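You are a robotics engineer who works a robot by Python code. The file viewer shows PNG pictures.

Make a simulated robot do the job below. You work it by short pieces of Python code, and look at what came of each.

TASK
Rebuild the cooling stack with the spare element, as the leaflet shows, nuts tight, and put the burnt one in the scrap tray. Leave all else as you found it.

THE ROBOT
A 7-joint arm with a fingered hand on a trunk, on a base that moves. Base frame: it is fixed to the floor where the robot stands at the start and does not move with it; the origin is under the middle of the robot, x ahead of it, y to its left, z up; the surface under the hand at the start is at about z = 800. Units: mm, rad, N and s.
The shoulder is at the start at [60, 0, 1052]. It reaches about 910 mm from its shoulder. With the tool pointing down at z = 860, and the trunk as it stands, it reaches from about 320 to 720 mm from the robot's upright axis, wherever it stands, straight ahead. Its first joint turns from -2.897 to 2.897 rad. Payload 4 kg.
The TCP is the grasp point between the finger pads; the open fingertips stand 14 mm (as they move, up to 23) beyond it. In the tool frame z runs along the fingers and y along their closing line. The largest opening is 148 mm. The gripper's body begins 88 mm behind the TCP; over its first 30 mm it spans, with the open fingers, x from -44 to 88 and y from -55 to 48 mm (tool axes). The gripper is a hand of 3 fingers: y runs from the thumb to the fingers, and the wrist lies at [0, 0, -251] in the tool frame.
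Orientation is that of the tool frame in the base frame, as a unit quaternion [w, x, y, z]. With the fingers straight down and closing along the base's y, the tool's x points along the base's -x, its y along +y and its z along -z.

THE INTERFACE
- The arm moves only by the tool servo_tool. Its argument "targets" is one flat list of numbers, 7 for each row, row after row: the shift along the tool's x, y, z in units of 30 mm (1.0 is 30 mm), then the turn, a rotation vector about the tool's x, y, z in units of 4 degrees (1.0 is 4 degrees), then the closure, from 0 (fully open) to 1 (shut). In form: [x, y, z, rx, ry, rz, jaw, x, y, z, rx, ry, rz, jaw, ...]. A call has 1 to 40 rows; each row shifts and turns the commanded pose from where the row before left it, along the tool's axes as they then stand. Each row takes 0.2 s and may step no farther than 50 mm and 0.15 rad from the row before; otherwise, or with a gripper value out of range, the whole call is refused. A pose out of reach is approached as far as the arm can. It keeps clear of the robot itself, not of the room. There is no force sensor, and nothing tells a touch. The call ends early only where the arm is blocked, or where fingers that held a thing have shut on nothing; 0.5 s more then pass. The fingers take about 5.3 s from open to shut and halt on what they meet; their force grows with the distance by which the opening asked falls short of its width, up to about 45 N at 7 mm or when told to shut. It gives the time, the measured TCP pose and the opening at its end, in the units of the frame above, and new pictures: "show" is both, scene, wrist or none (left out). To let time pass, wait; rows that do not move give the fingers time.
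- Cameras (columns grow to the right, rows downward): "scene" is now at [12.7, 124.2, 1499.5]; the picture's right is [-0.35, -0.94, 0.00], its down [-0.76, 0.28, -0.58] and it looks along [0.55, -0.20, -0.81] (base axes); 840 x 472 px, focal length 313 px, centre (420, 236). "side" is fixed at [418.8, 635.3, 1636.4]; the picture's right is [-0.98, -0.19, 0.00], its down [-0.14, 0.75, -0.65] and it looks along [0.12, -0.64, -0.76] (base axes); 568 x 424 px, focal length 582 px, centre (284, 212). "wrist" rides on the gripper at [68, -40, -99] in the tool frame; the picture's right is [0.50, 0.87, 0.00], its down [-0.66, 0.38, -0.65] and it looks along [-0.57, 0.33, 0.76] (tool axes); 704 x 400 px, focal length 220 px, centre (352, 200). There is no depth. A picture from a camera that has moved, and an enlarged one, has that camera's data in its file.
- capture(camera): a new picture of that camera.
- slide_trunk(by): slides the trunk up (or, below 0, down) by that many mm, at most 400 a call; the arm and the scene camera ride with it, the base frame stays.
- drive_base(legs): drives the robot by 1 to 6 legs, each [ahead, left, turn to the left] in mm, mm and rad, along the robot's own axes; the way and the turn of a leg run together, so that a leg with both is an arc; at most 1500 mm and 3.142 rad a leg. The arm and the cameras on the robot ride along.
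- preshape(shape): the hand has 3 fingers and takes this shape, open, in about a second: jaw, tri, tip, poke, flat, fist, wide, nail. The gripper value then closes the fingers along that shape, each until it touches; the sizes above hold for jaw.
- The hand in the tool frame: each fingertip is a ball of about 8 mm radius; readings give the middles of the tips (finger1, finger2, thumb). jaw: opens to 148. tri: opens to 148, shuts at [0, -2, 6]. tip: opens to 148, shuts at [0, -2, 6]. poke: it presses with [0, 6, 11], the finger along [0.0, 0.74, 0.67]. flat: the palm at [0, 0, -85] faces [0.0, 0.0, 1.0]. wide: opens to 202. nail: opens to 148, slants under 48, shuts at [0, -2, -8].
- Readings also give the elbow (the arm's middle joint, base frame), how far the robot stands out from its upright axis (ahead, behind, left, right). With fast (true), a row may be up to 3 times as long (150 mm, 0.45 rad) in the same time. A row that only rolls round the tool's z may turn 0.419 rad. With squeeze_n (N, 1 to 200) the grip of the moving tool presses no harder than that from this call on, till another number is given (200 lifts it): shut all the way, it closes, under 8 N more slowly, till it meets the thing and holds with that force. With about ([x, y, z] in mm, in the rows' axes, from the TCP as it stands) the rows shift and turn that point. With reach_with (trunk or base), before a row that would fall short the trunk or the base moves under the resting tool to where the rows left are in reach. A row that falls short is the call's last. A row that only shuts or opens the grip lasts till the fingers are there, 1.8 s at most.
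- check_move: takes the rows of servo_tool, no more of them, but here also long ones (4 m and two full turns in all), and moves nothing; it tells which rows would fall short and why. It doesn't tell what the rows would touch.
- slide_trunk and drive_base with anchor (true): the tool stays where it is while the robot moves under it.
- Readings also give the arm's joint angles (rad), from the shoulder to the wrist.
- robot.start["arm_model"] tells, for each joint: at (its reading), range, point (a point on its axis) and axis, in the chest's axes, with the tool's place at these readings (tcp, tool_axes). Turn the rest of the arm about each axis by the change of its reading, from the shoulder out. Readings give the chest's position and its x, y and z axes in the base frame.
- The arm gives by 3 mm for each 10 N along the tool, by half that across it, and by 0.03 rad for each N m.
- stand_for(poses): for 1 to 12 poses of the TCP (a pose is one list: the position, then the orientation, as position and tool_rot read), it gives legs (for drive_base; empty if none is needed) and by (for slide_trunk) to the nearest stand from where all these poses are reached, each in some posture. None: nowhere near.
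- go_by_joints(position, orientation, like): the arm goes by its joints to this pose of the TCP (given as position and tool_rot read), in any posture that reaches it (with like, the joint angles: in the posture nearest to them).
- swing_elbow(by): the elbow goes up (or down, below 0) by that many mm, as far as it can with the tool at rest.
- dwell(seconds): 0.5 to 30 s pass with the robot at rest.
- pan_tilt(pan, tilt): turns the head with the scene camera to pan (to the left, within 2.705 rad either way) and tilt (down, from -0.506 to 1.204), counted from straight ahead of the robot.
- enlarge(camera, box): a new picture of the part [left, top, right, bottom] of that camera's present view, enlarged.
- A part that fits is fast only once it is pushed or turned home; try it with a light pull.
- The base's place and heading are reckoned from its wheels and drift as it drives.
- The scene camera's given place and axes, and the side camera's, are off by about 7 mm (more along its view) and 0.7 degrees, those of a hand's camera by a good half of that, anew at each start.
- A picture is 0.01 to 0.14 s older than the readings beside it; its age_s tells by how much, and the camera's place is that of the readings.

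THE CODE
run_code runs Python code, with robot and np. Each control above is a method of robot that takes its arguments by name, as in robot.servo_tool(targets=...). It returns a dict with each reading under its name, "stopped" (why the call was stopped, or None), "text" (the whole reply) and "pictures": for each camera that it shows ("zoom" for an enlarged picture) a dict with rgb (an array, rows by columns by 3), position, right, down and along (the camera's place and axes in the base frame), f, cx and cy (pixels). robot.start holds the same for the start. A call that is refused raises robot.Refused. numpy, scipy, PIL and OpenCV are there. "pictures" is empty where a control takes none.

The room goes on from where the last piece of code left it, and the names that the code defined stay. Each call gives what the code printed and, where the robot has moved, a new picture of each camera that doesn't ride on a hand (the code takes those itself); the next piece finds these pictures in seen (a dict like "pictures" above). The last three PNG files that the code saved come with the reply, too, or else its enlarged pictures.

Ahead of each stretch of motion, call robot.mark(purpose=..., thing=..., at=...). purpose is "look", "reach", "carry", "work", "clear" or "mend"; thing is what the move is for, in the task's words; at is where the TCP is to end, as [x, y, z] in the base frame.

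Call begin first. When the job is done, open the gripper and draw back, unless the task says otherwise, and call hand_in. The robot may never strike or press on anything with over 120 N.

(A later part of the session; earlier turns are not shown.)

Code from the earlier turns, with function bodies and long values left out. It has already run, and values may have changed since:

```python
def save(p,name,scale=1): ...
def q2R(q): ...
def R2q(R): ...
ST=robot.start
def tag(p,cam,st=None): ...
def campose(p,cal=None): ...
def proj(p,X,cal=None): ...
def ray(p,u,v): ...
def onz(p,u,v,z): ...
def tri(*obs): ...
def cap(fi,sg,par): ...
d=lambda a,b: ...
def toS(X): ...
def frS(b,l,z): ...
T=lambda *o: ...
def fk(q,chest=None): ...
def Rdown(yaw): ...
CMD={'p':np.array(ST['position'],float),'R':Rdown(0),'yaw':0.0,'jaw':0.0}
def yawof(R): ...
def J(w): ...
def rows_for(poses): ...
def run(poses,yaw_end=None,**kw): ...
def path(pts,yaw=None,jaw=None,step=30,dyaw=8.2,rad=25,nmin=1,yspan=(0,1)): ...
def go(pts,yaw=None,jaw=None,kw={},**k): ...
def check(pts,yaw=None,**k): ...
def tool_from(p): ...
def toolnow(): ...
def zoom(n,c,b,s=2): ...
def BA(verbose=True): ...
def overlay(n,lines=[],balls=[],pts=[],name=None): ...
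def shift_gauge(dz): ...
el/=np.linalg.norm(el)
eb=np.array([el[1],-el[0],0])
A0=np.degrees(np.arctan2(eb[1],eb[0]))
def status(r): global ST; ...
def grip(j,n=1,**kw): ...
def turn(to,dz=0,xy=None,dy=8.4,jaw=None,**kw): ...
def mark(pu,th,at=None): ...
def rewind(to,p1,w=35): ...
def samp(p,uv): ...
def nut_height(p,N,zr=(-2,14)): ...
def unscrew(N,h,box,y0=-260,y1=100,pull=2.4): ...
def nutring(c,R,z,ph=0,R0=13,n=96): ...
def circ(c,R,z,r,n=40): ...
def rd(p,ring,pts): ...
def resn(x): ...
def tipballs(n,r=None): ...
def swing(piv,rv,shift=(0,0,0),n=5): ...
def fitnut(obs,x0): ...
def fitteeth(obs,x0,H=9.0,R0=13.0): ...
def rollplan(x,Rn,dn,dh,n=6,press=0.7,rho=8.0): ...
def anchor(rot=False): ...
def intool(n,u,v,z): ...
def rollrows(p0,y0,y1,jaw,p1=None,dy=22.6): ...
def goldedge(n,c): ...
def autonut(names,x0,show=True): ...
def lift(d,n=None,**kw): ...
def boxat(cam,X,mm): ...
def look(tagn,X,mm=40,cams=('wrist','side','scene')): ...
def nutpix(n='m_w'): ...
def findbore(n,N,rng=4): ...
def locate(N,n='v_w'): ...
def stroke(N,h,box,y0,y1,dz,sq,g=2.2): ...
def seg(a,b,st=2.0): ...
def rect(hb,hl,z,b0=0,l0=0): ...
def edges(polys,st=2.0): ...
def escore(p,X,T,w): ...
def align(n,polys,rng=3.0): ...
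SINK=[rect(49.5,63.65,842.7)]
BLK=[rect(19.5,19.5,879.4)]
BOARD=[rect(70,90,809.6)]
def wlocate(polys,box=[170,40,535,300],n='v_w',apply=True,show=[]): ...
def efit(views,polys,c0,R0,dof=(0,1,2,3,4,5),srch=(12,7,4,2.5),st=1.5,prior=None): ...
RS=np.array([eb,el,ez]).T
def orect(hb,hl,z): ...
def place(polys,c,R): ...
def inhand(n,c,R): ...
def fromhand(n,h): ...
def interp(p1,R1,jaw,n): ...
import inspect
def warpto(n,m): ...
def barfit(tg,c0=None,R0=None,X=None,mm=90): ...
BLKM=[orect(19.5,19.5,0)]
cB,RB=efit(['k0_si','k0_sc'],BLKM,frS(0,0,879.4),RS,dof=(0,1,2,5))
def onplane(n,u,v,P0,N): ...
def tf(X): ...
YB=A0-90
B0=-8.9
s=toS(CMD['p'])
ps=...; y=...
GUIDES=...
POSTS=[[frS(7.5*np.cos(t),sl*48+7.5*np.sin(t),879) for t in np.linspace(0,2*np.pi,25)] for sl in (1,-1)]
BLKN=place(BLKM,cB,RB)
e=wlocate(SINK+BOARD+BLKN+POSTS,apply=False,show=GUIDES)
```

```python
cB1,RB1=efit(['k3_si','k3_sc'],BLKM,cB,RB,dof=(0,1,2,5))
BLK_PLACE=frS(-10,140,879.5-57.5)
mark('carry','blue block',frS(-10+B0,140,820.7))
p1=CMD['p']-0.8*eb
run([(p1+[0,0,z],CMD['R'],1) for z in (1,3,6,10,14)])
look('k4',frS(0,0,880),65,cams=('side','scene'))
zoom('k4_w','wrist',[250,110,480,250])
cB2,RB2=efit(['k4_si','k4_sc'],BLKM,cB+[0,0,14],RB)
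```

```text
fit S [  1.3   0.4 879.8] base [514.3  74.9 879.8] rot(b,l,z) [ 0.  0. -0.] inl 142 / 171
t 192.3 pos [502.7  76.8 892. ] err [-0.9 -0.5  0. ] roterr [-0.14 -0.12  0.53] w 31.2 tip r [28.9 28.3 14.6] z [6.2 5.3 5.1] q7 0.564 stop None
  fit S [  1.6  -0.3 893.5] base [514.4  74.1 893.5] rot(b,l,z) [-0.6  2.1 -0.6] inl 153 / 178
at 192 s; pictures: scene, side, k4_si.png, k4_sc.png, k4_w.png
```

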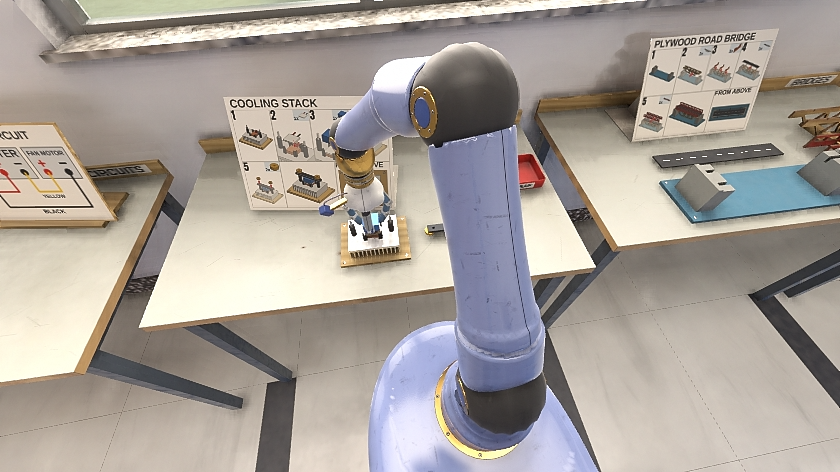

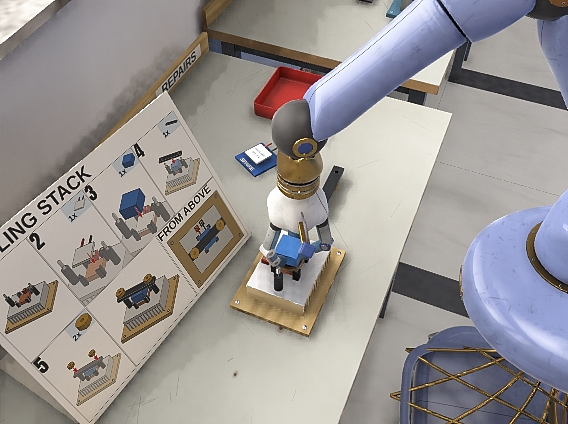

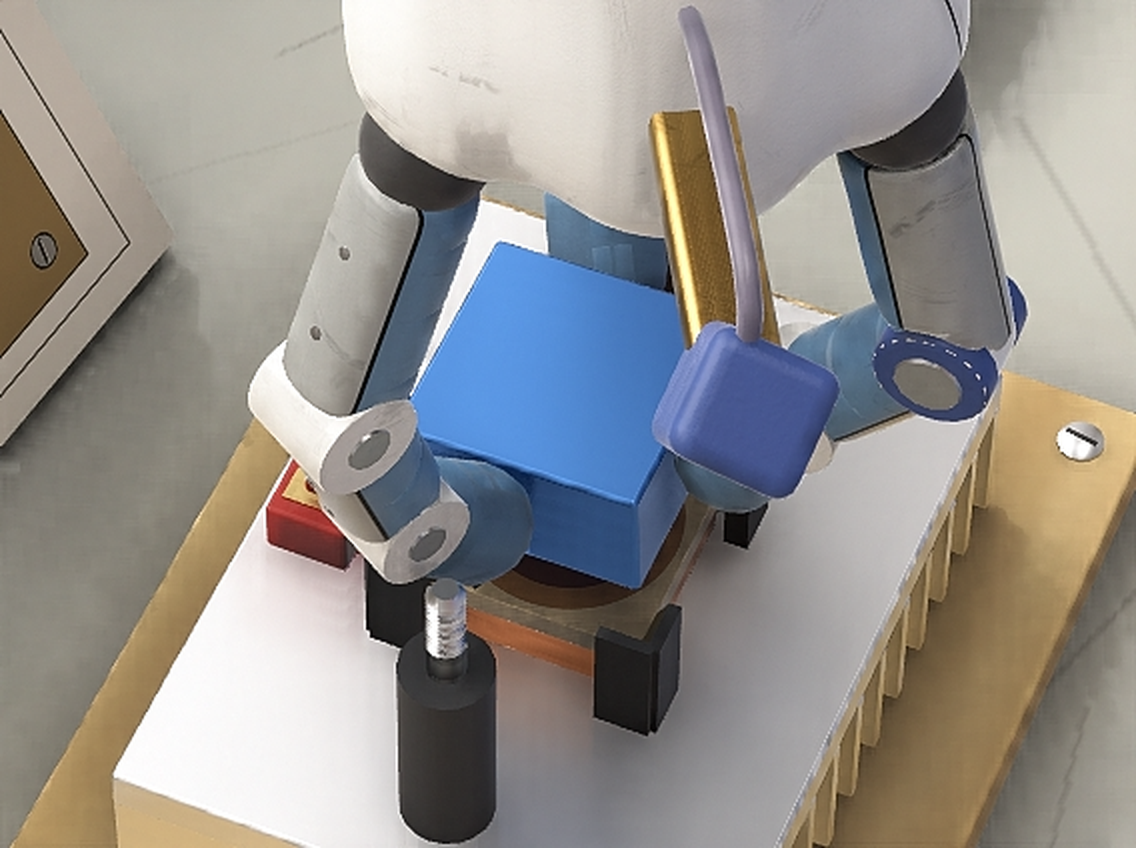

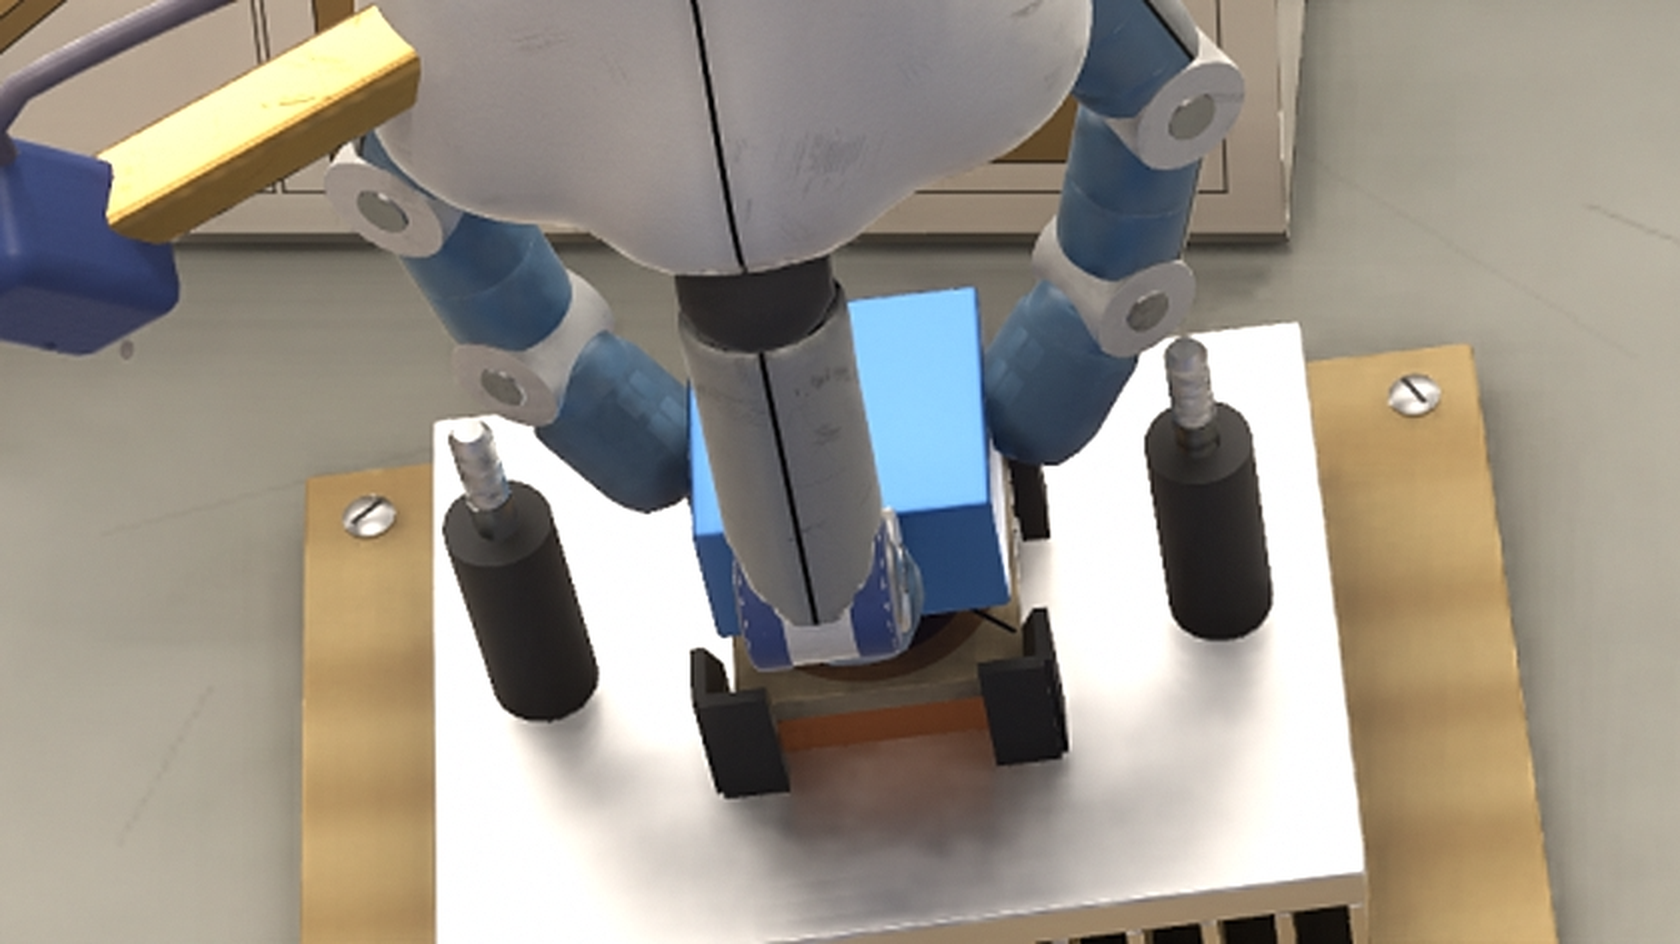

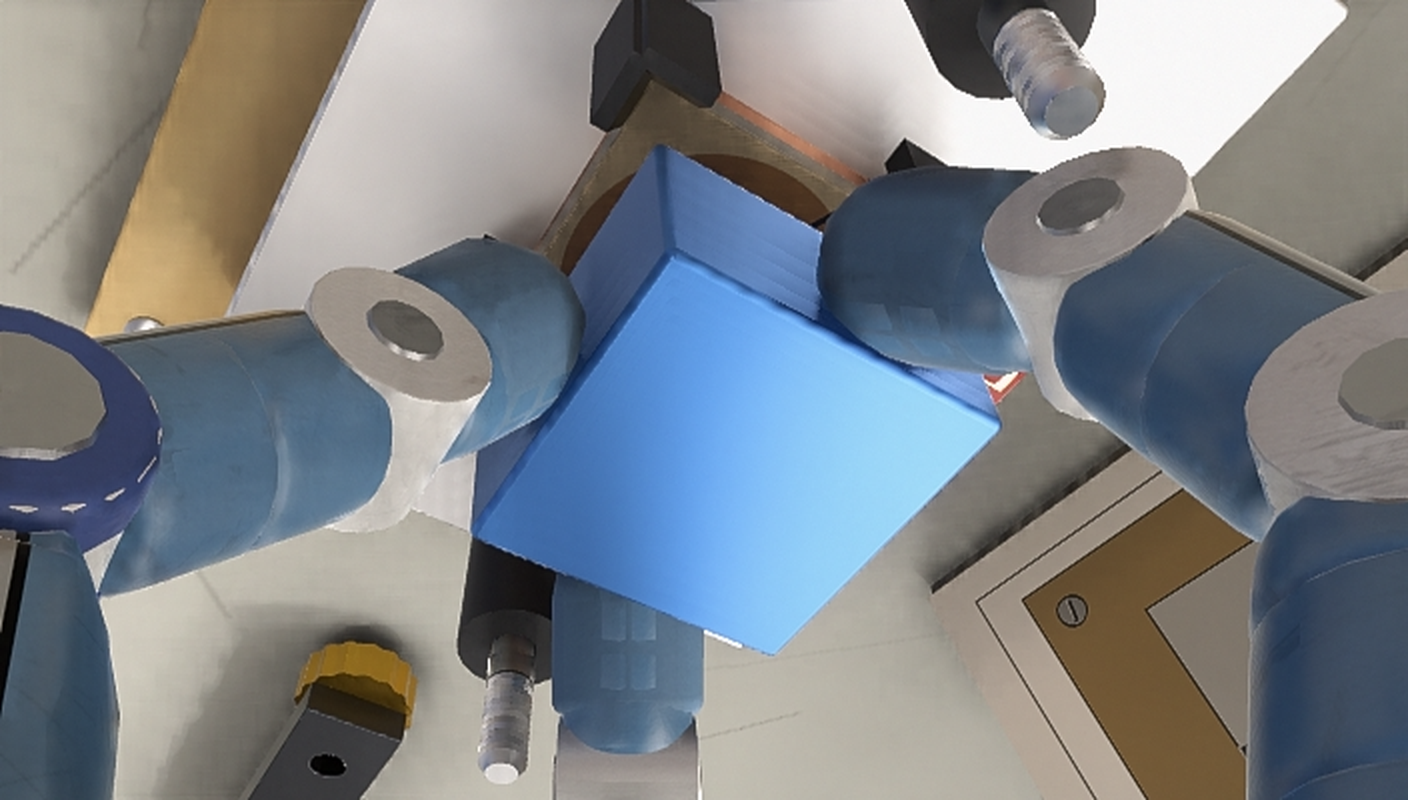

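```python
pB=frS(-10+B0-1.9,140,820.4)
mark('carry','blue block',pB)
s=toS(CMD['p']); e_=toS(pB)
ps,y=path([frS(s[0],s[1],942),frS(e_[0],e_[1],942),pB+[0,0,4]],step=28,rad=24)
run(ps+[(pB+[0,0,1.5],CMD['R'],1),(pB,CMD['R'],1)])
look('k5',frS(-10,140,815),55,cams=('side','scene'))
zoom('k5_w','wrist',[250,110,480,250])
cB3,RB3=efit(['k5_si','k5_sc'],BLKM,frS(-10,140,822),RB)
```

```text
t 195.9 pos [522.2 216.3 820.5] err [-1.1  0.4  0.1] roterr [-0.17 -0.16  0.6 ] w 31.2 tip r [30.  29.2 14.6] z [6.3 6.  5.1] q7 0.878 stop None
  fit S [ -9.4 139.9 822.1] base [534.5 213.3 822.1] rot(b,l,z) [-1.2  1.4 -0.2] inl 120 / 142
at 196 s; pictures: scene, side, k5_si.png, k5_sc.png, k5_w.png
```

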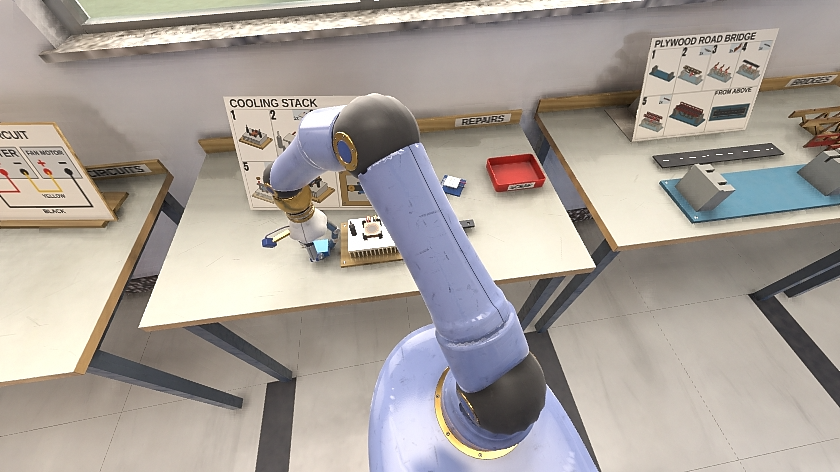

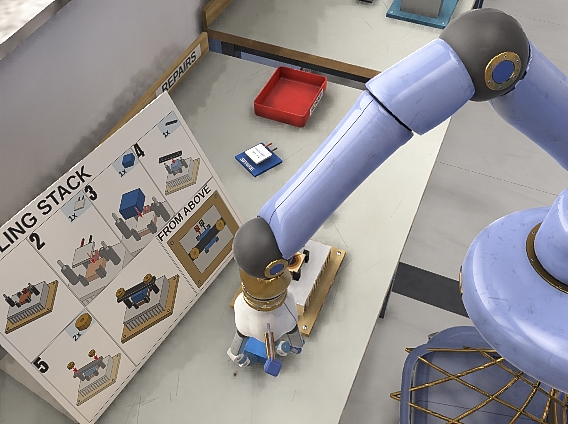

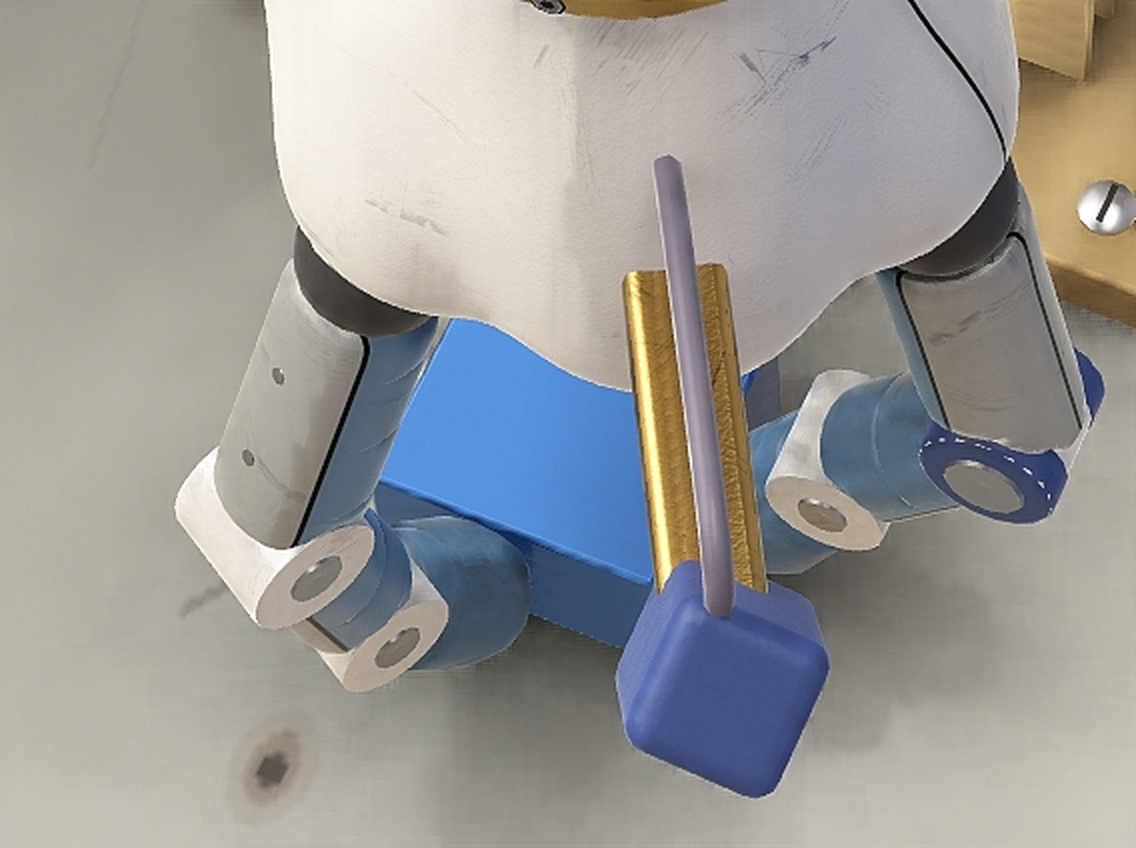

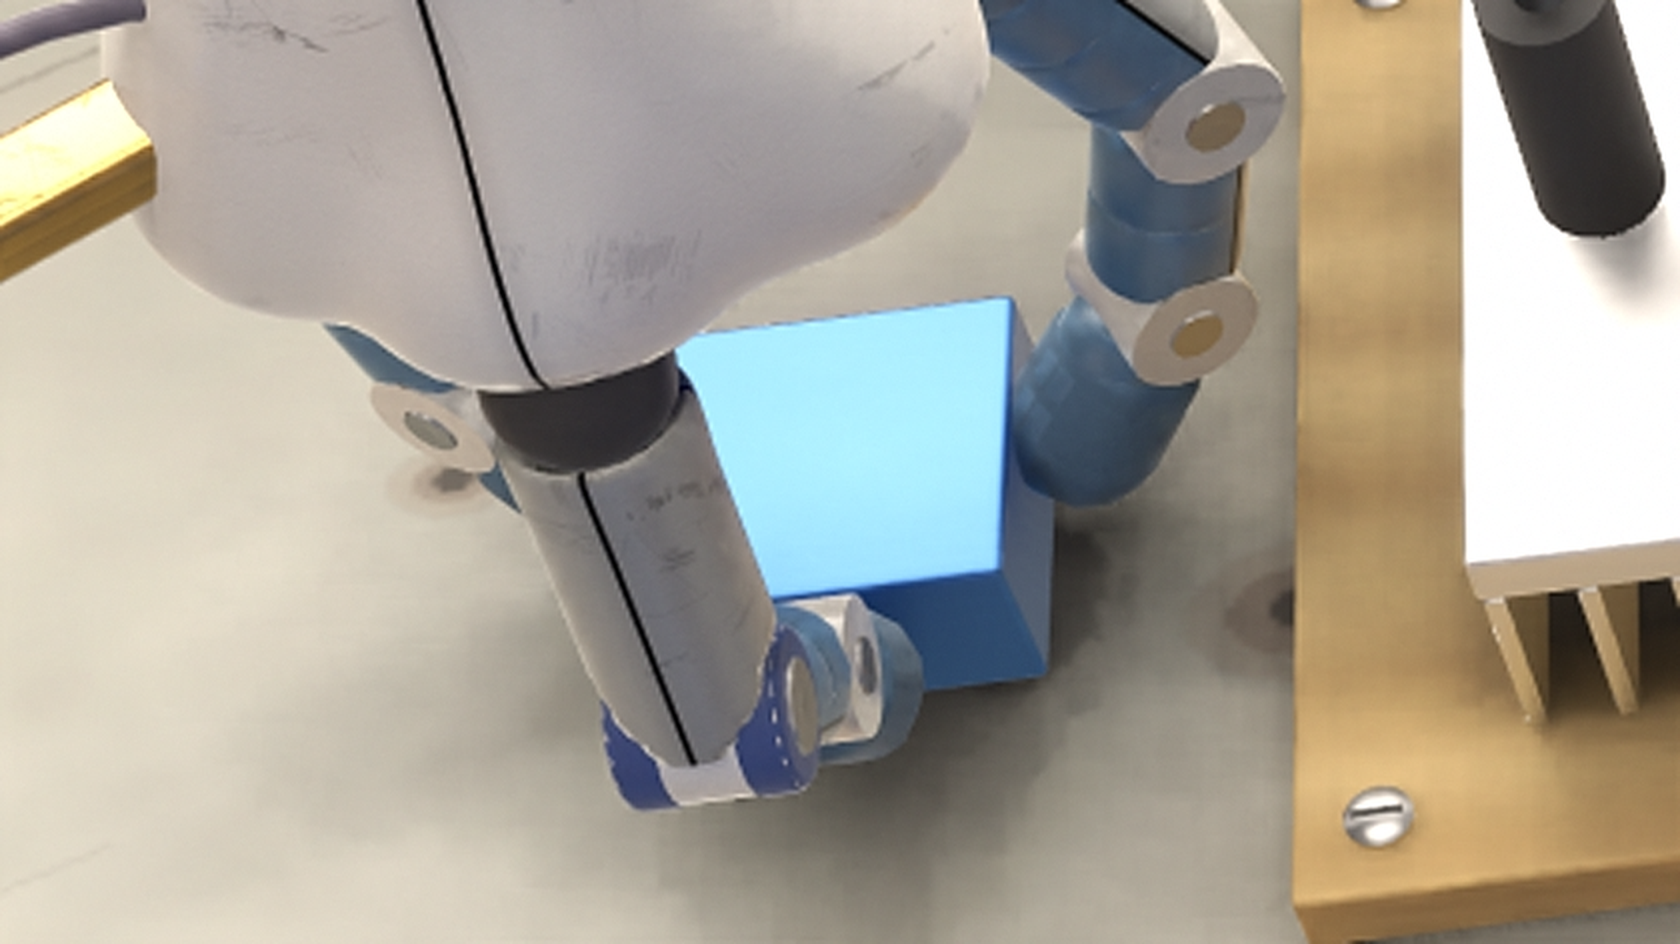

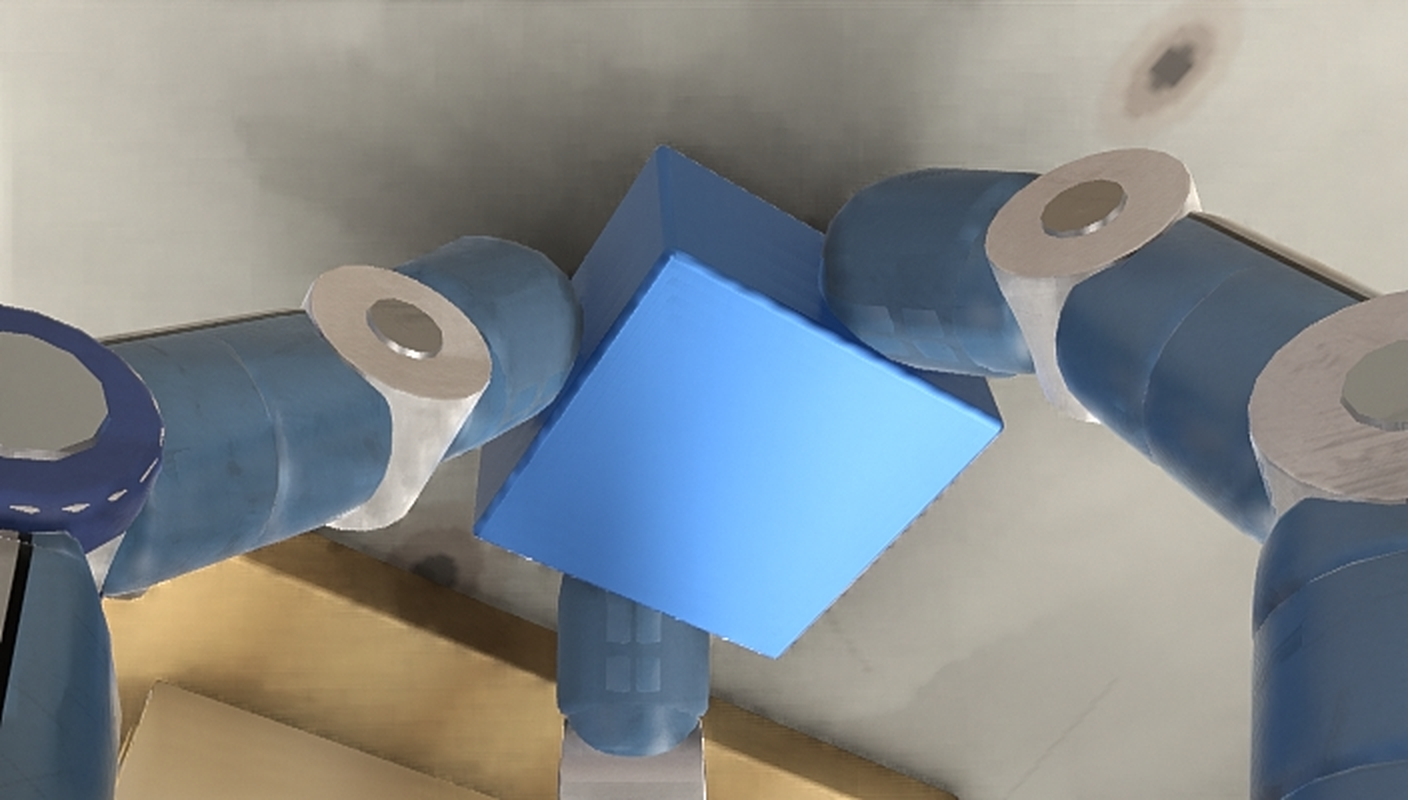

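```python
run([(pB-[0,0,0.6],CMD['R'],1)])
mark('clear','blue block',pB+[0,0,60]); grip(J(60),1)
zoom('k6_w','wrist',[250,110,480,250]); BLK_REST=dict(p=CMD['p'].copy())
mark('reach','burnt element',frS(-9.2,0,860.6))
ps,y=path([frS(e_[0],e_[1],934),frS(-8.5,0,934),frS(-8.5,0,888)],step=32,rad=26)
run(ps)
look('e0',frS(0,0,870),60,cams=('side','scene'))
e=wlocate(SINK+BOARD+POSTS+GUIDES,box=[220,70,500,260],apply=False)
```

```text
t 196.4 pos [522.8 215.6 820. ] err [-0.6 -0.3  0.2] roterr [-0.18 -0.04  0.47] w 31.2 tip r [30.  29.2 14.6] z [6.3 6.  5.1] q7 0.878 stop None
t 198.0 pos [522.7 215.6 820.4] err [-0.6 -0.3  0.6] roterr [-0.18 -0.07  0.47] w 58.4 tip r [40.2 39.8 36.7] z [6.  5.8 6.2] q7 0.878 stop None
t 200.7 pos [503.7  76.6 889.2] err [-0.9 -0.   1.2] roterr [-0.11 -0.01  0.57] w 58.4 tip r [38.2 38.6 37.9] z [6.5 5.8 6.3] q7 0.571 stop None
  seen: hand [503.2  76.  888.1] S [ -9.8  -0.9 888.1] corr [-1.4 -0.6  0.1] vs reading [-0.5 -0.5 -1.1]
at 201 s; pictures: scene, side, e0_si.png, e0_sc.png, v_w.png
```

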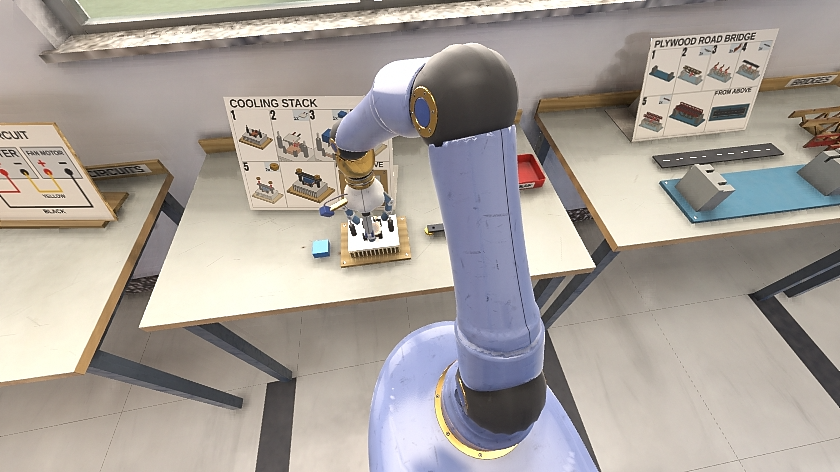

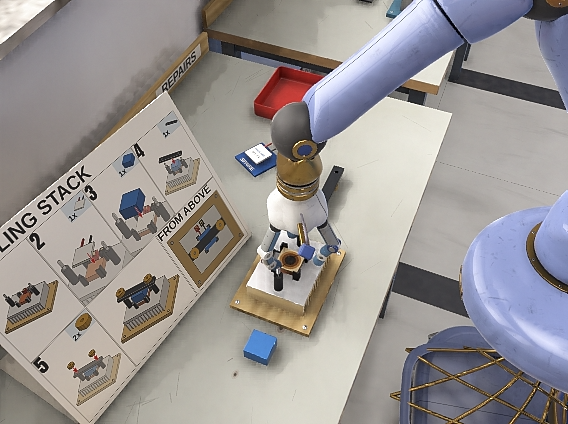

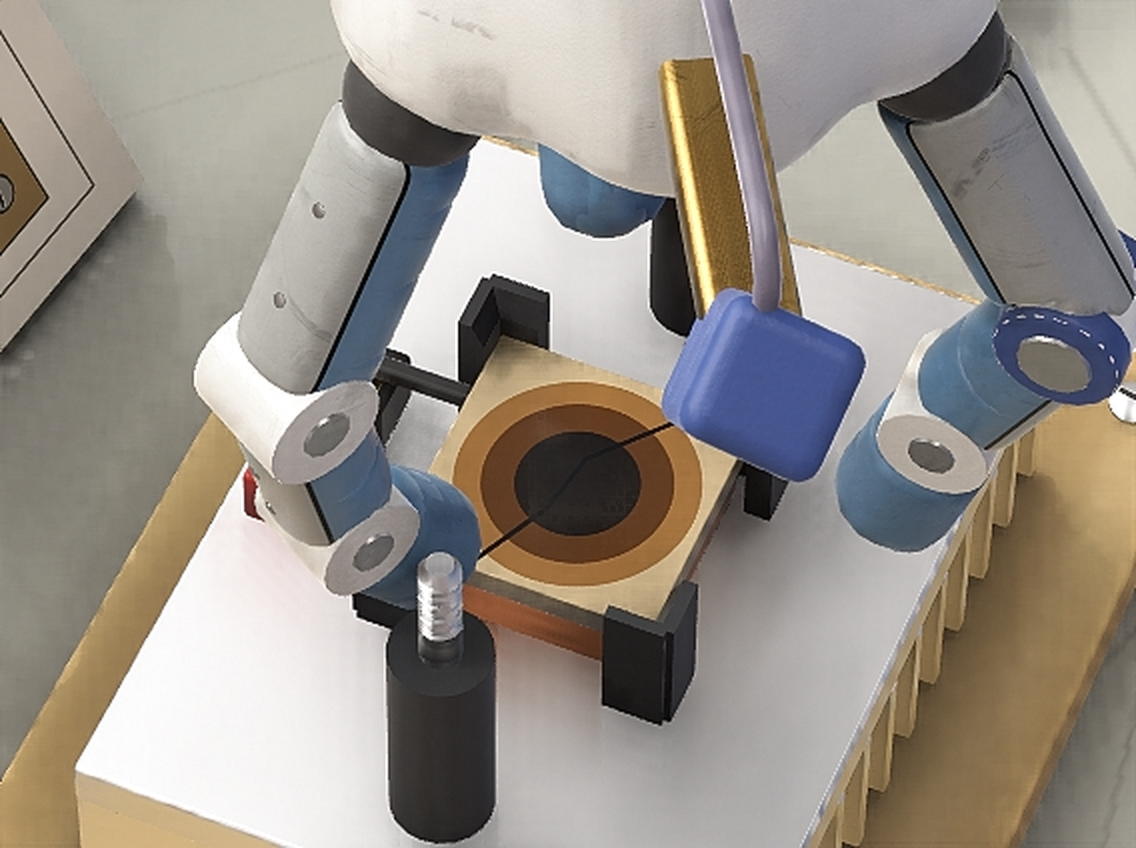

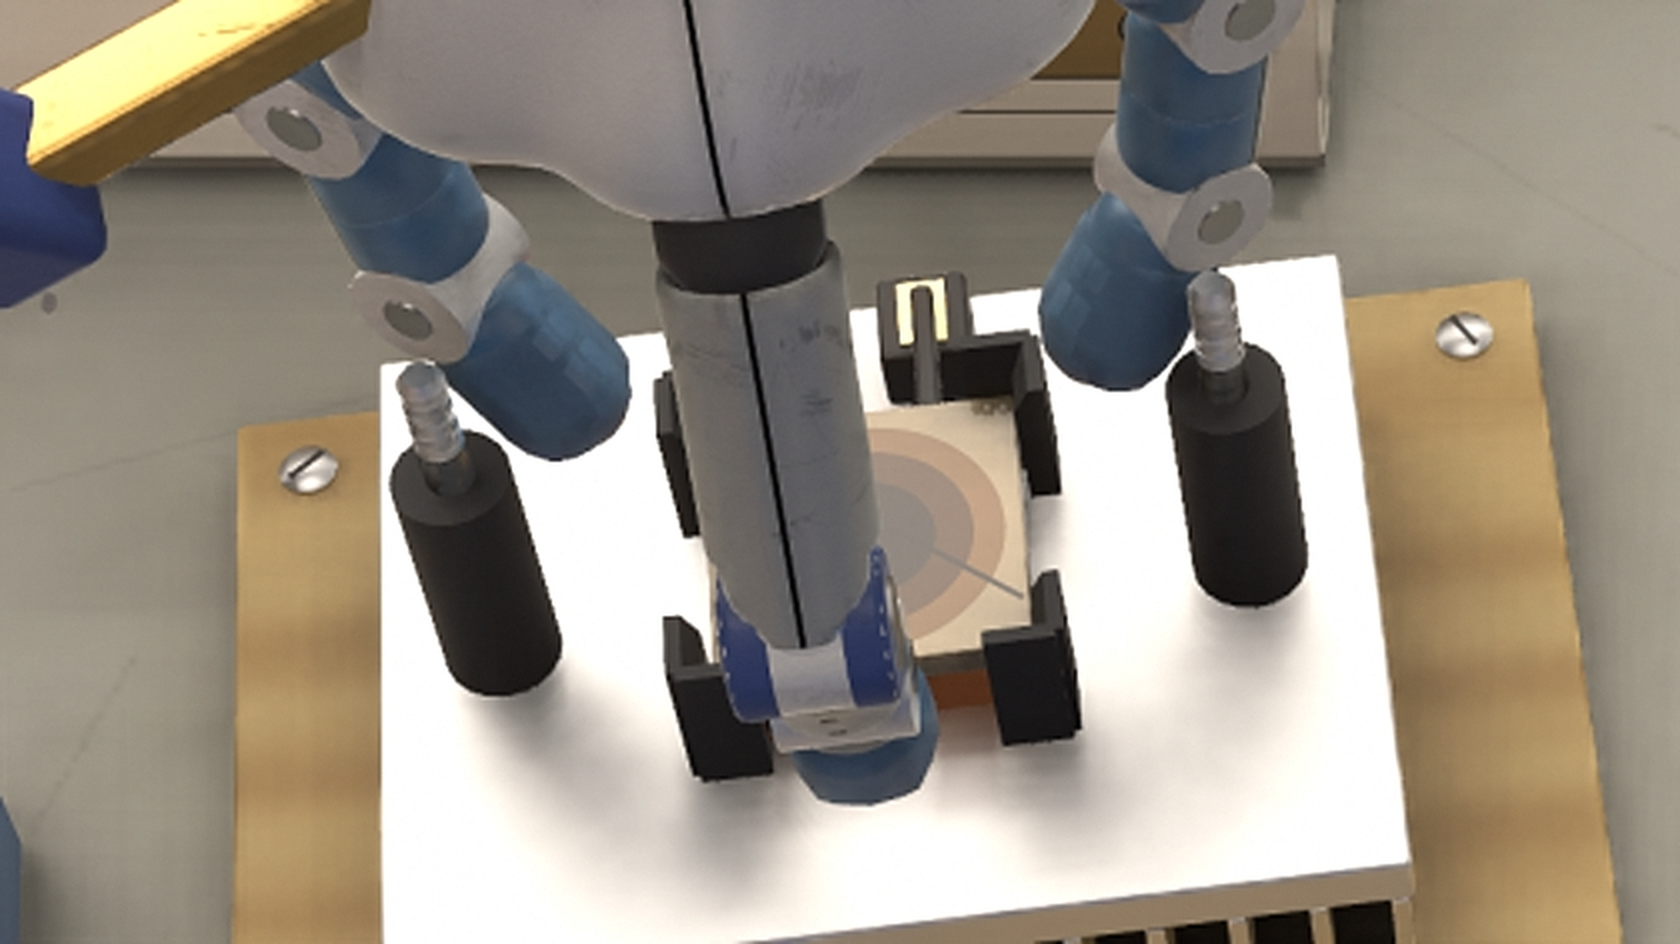

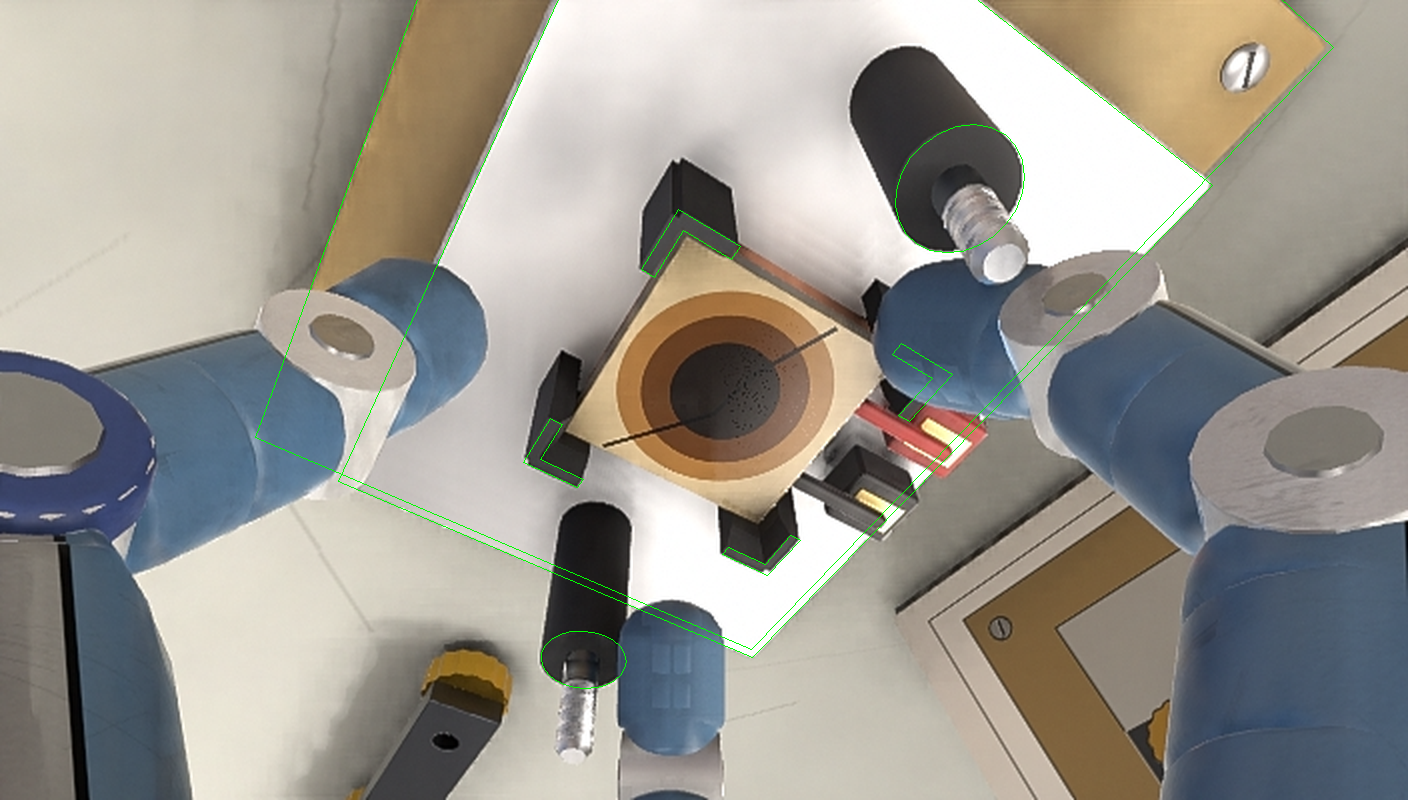

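```python
def perp(X,sl):  # distance of a point from the post's surface, across the finger's plane
    s=toS(X); return round(0.866*s[0]+0.5*(48-sl*s[1])-7.5,2)
X1,e1=tri(('e0_si',374,552),('e0_sc',408,320)); print('L distal',toS(X1),e1,perp(X1,1))
X1w,e1=tri(('e0_si',374,552),('e0_sc',408,320),('v_w',1073,293)); print('L distal w',toS(X1w),e1,perp(X1w,1))
X2,e1=tri(('e0_si',325,436),('e0_sc',294,128)); print('L mid',toS(X2),e1,perp(X2,1))
X3=onz('e0_sc',1220,221,X1[2]); print('R distal',toS(X3),perp(X3,-1))
X4,e1=tri(('e0_si',930,456),('v_w',341,337)); print('thumb distal',toS(X4),e1)
for nm,a,b in (('L stud',(439,570),(421,378)),): X,e1=tri(('e0_si',*a),('e0_sc',*b)); print(nm,toS(X),e1)
print(toS(onz('e0_sc',1213,287,899.4)))
ELM=[orect(20,20,0)]
cE,RE=efit(['e0_si','e0_sc','v_w'],ELM,frS(0,0,857.5),RS,dof=(0,1,2,5))
look('k7',frS(-10,140,815),45,cams=('side','scene'))
cB3,RB3=efit(['k7_si','k7_sc'],BLKM,frS(-10,140,822),RS,dof=(0,1,2,5)); BLK_REST.update(c=cB3,R=RB3)
overlay('e0_sc',lines=POSTS+GUIDES+place(ELM,cE,RE)); overlay('e0_si',lines=POSTS+GUIDES+place(ELM,cE,RE))
```

```text
L distal [  9.1  49.4 899.4] [0.06, 0.06] -0.32
L distal w [  8.9  49.3 899.1] [0.21, 0.37, 0.57] -0.44
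L mid [ 12.6  56.2 932.4] [0.05, 0.05] -0.69
R distal [ 10.  -50.  899.4] 0.16
thumb distal [-55.    8.6 904.7] [0.01, 0.01]
L stud [  0.2  48.  898.7] [0.19, 0.19]
[ -0.3 -48.3 899.4]
  fit S [  0.1  -0.2 857.7] base [513.   74.6 857.7] rot(b,l,z) [0.  0.  0.1] inl 221 / 241
  fit S [ -9.6 140.1 821.1] base [534.3 213.5 821.1] rot(b,l,z) [0.  0.  0.3] inl 194 / 214
at 201 s; pictures: k7_sc.png, e0_sc.png, e0_si.png
```

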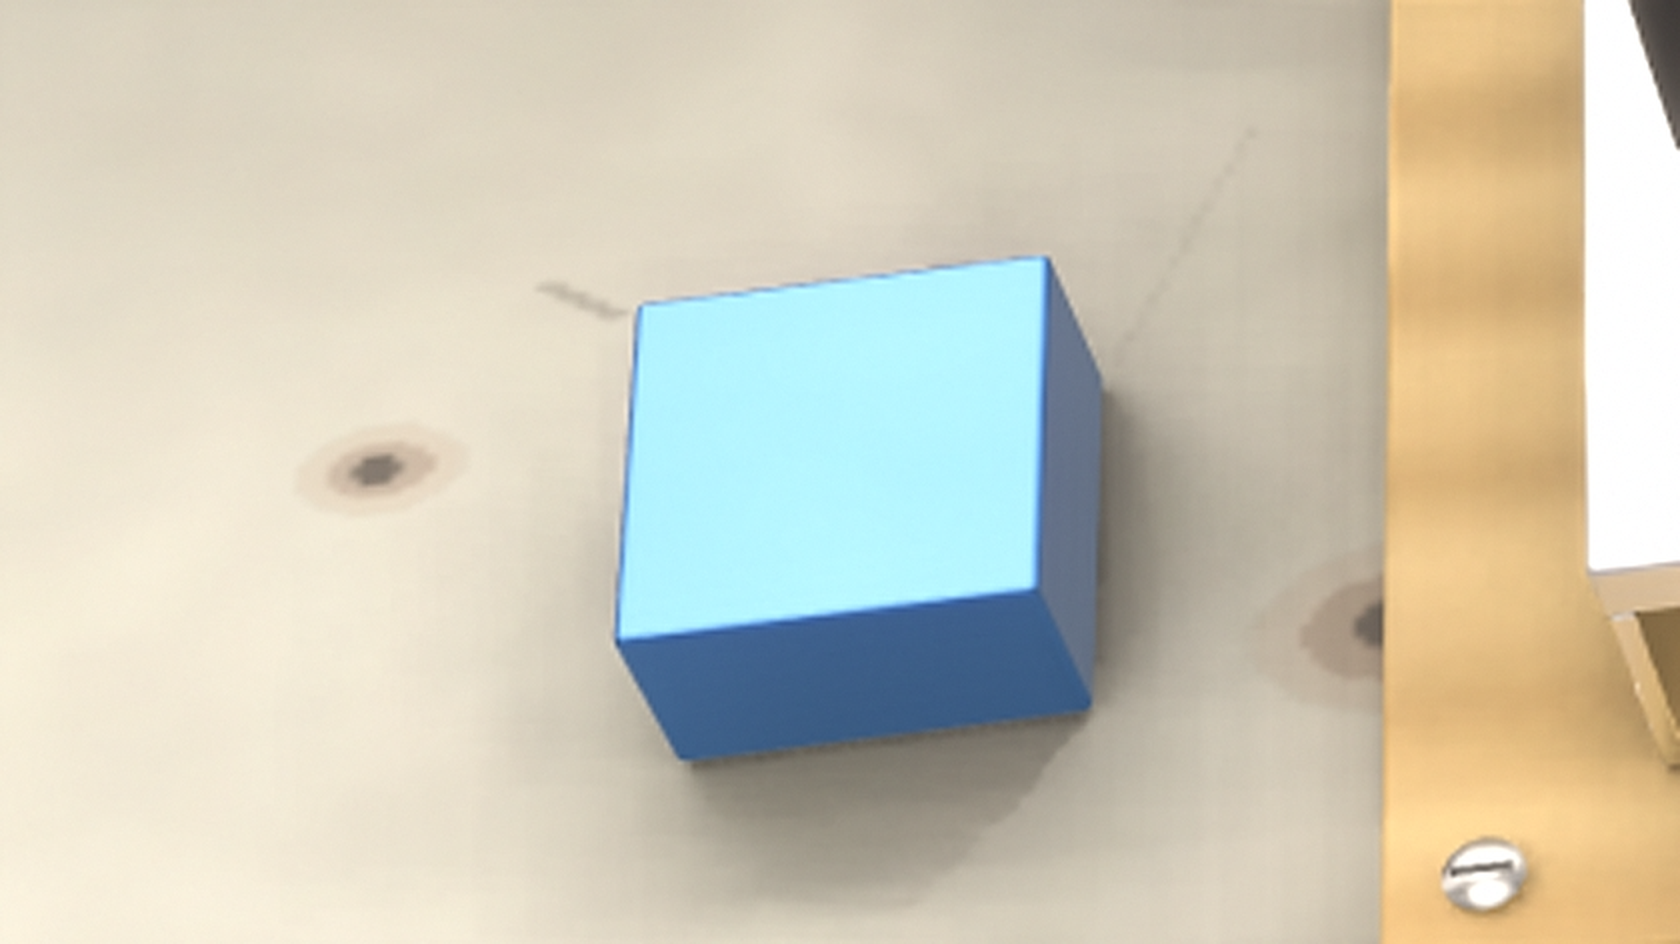

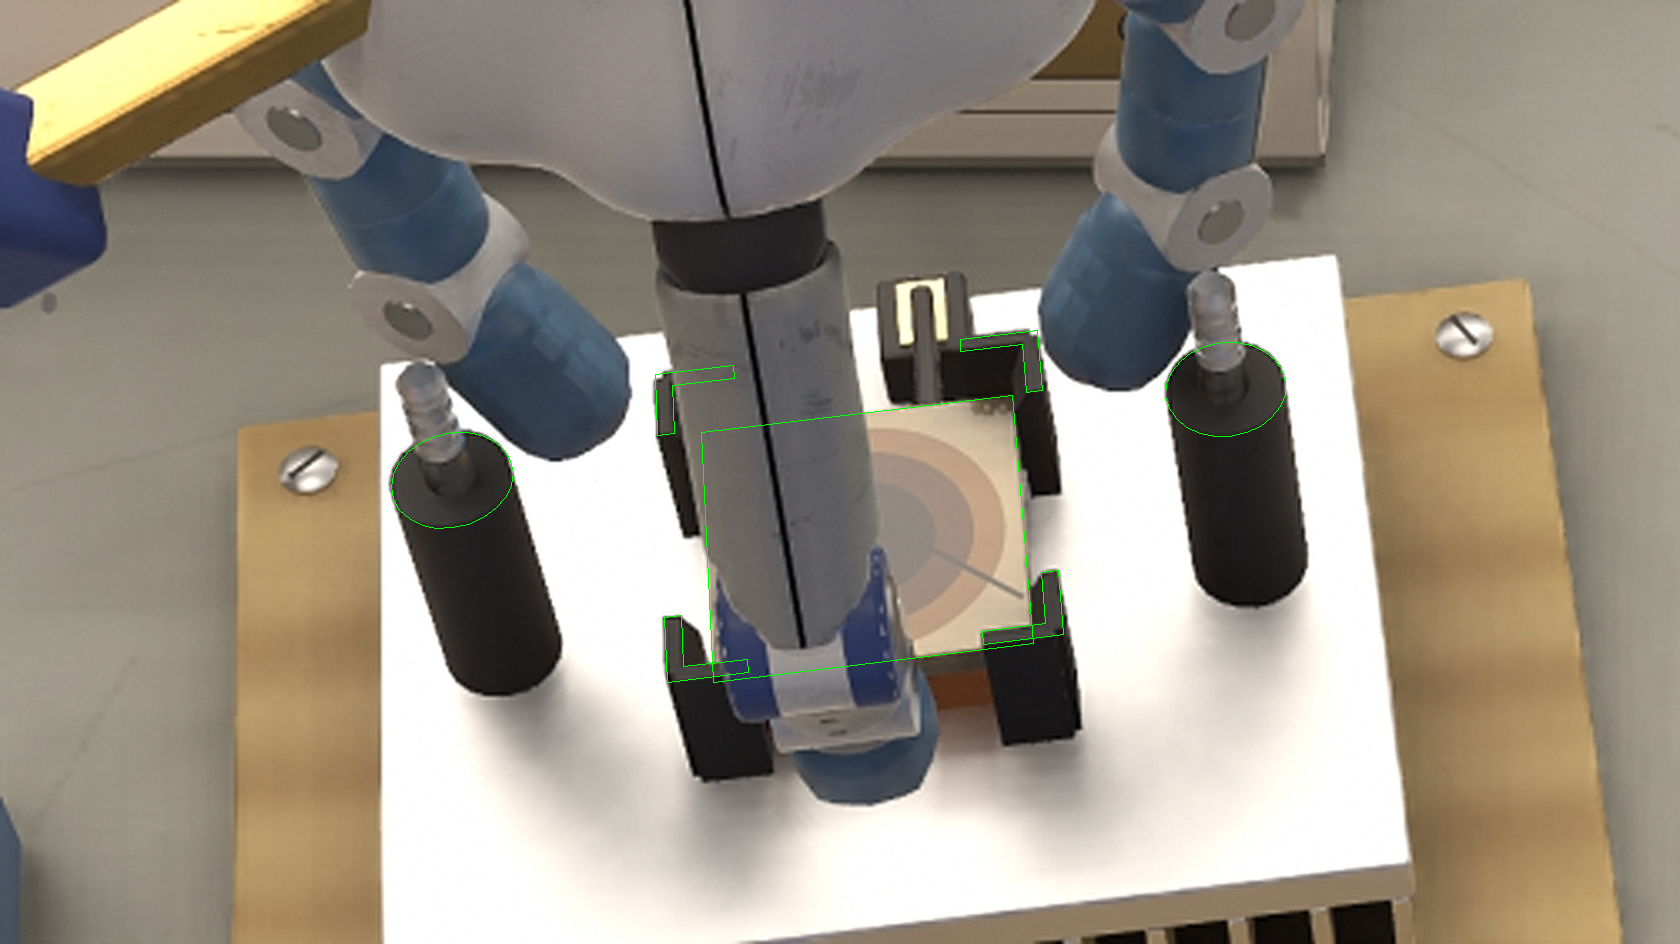

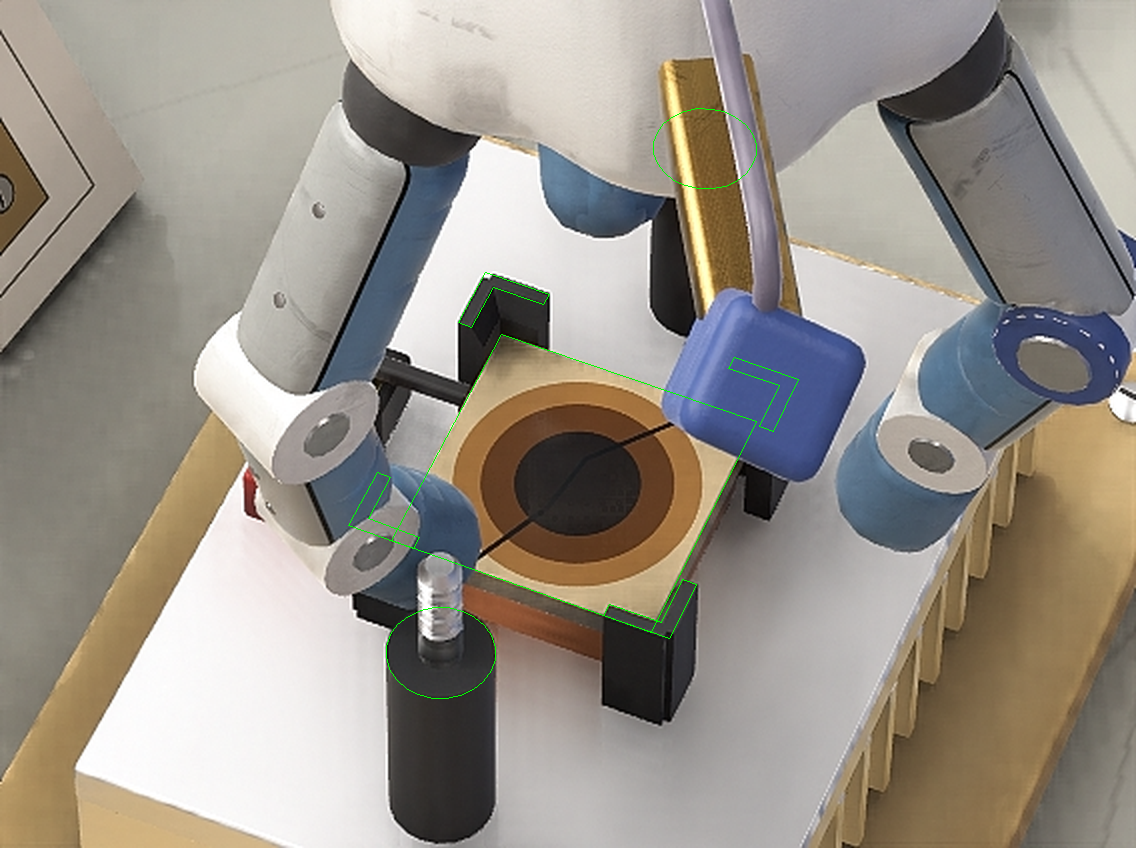

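```python
p1=CMD['p']+0.9*eb+0.3*el
run([(np.r_[p1[:2],z],CMD['R'],J(60)) for z in (886,881,875,870)])
look('e1',frS(0,0,870),60,cams=('side','scene'))
e=wlocate(SINK+BOARD+POSTS+GUIDES+place(ELM,cE,RE),box=[220,70,500,260],apply=False)
```

```text
t 201.9 pos [506.   76.4 871.2] err [ 0.4 -0.3  1.2] roterr [-0.13 -0.07  0.63] w 58.4 tip r [38.2 38.6 37.9] z [6.5 5.8 6.3] q7 0.581 stop None
  seen: hand [504.9  76.  870.4] S [ -8.1  -0.5 870.4] corr [-0.7 -0.7  0.4] vs reading [-1.1 -0.3 -0.8]
at 202 s; pictures: scene, side, e1_si.png, e1_sc.png, v_w.png
```

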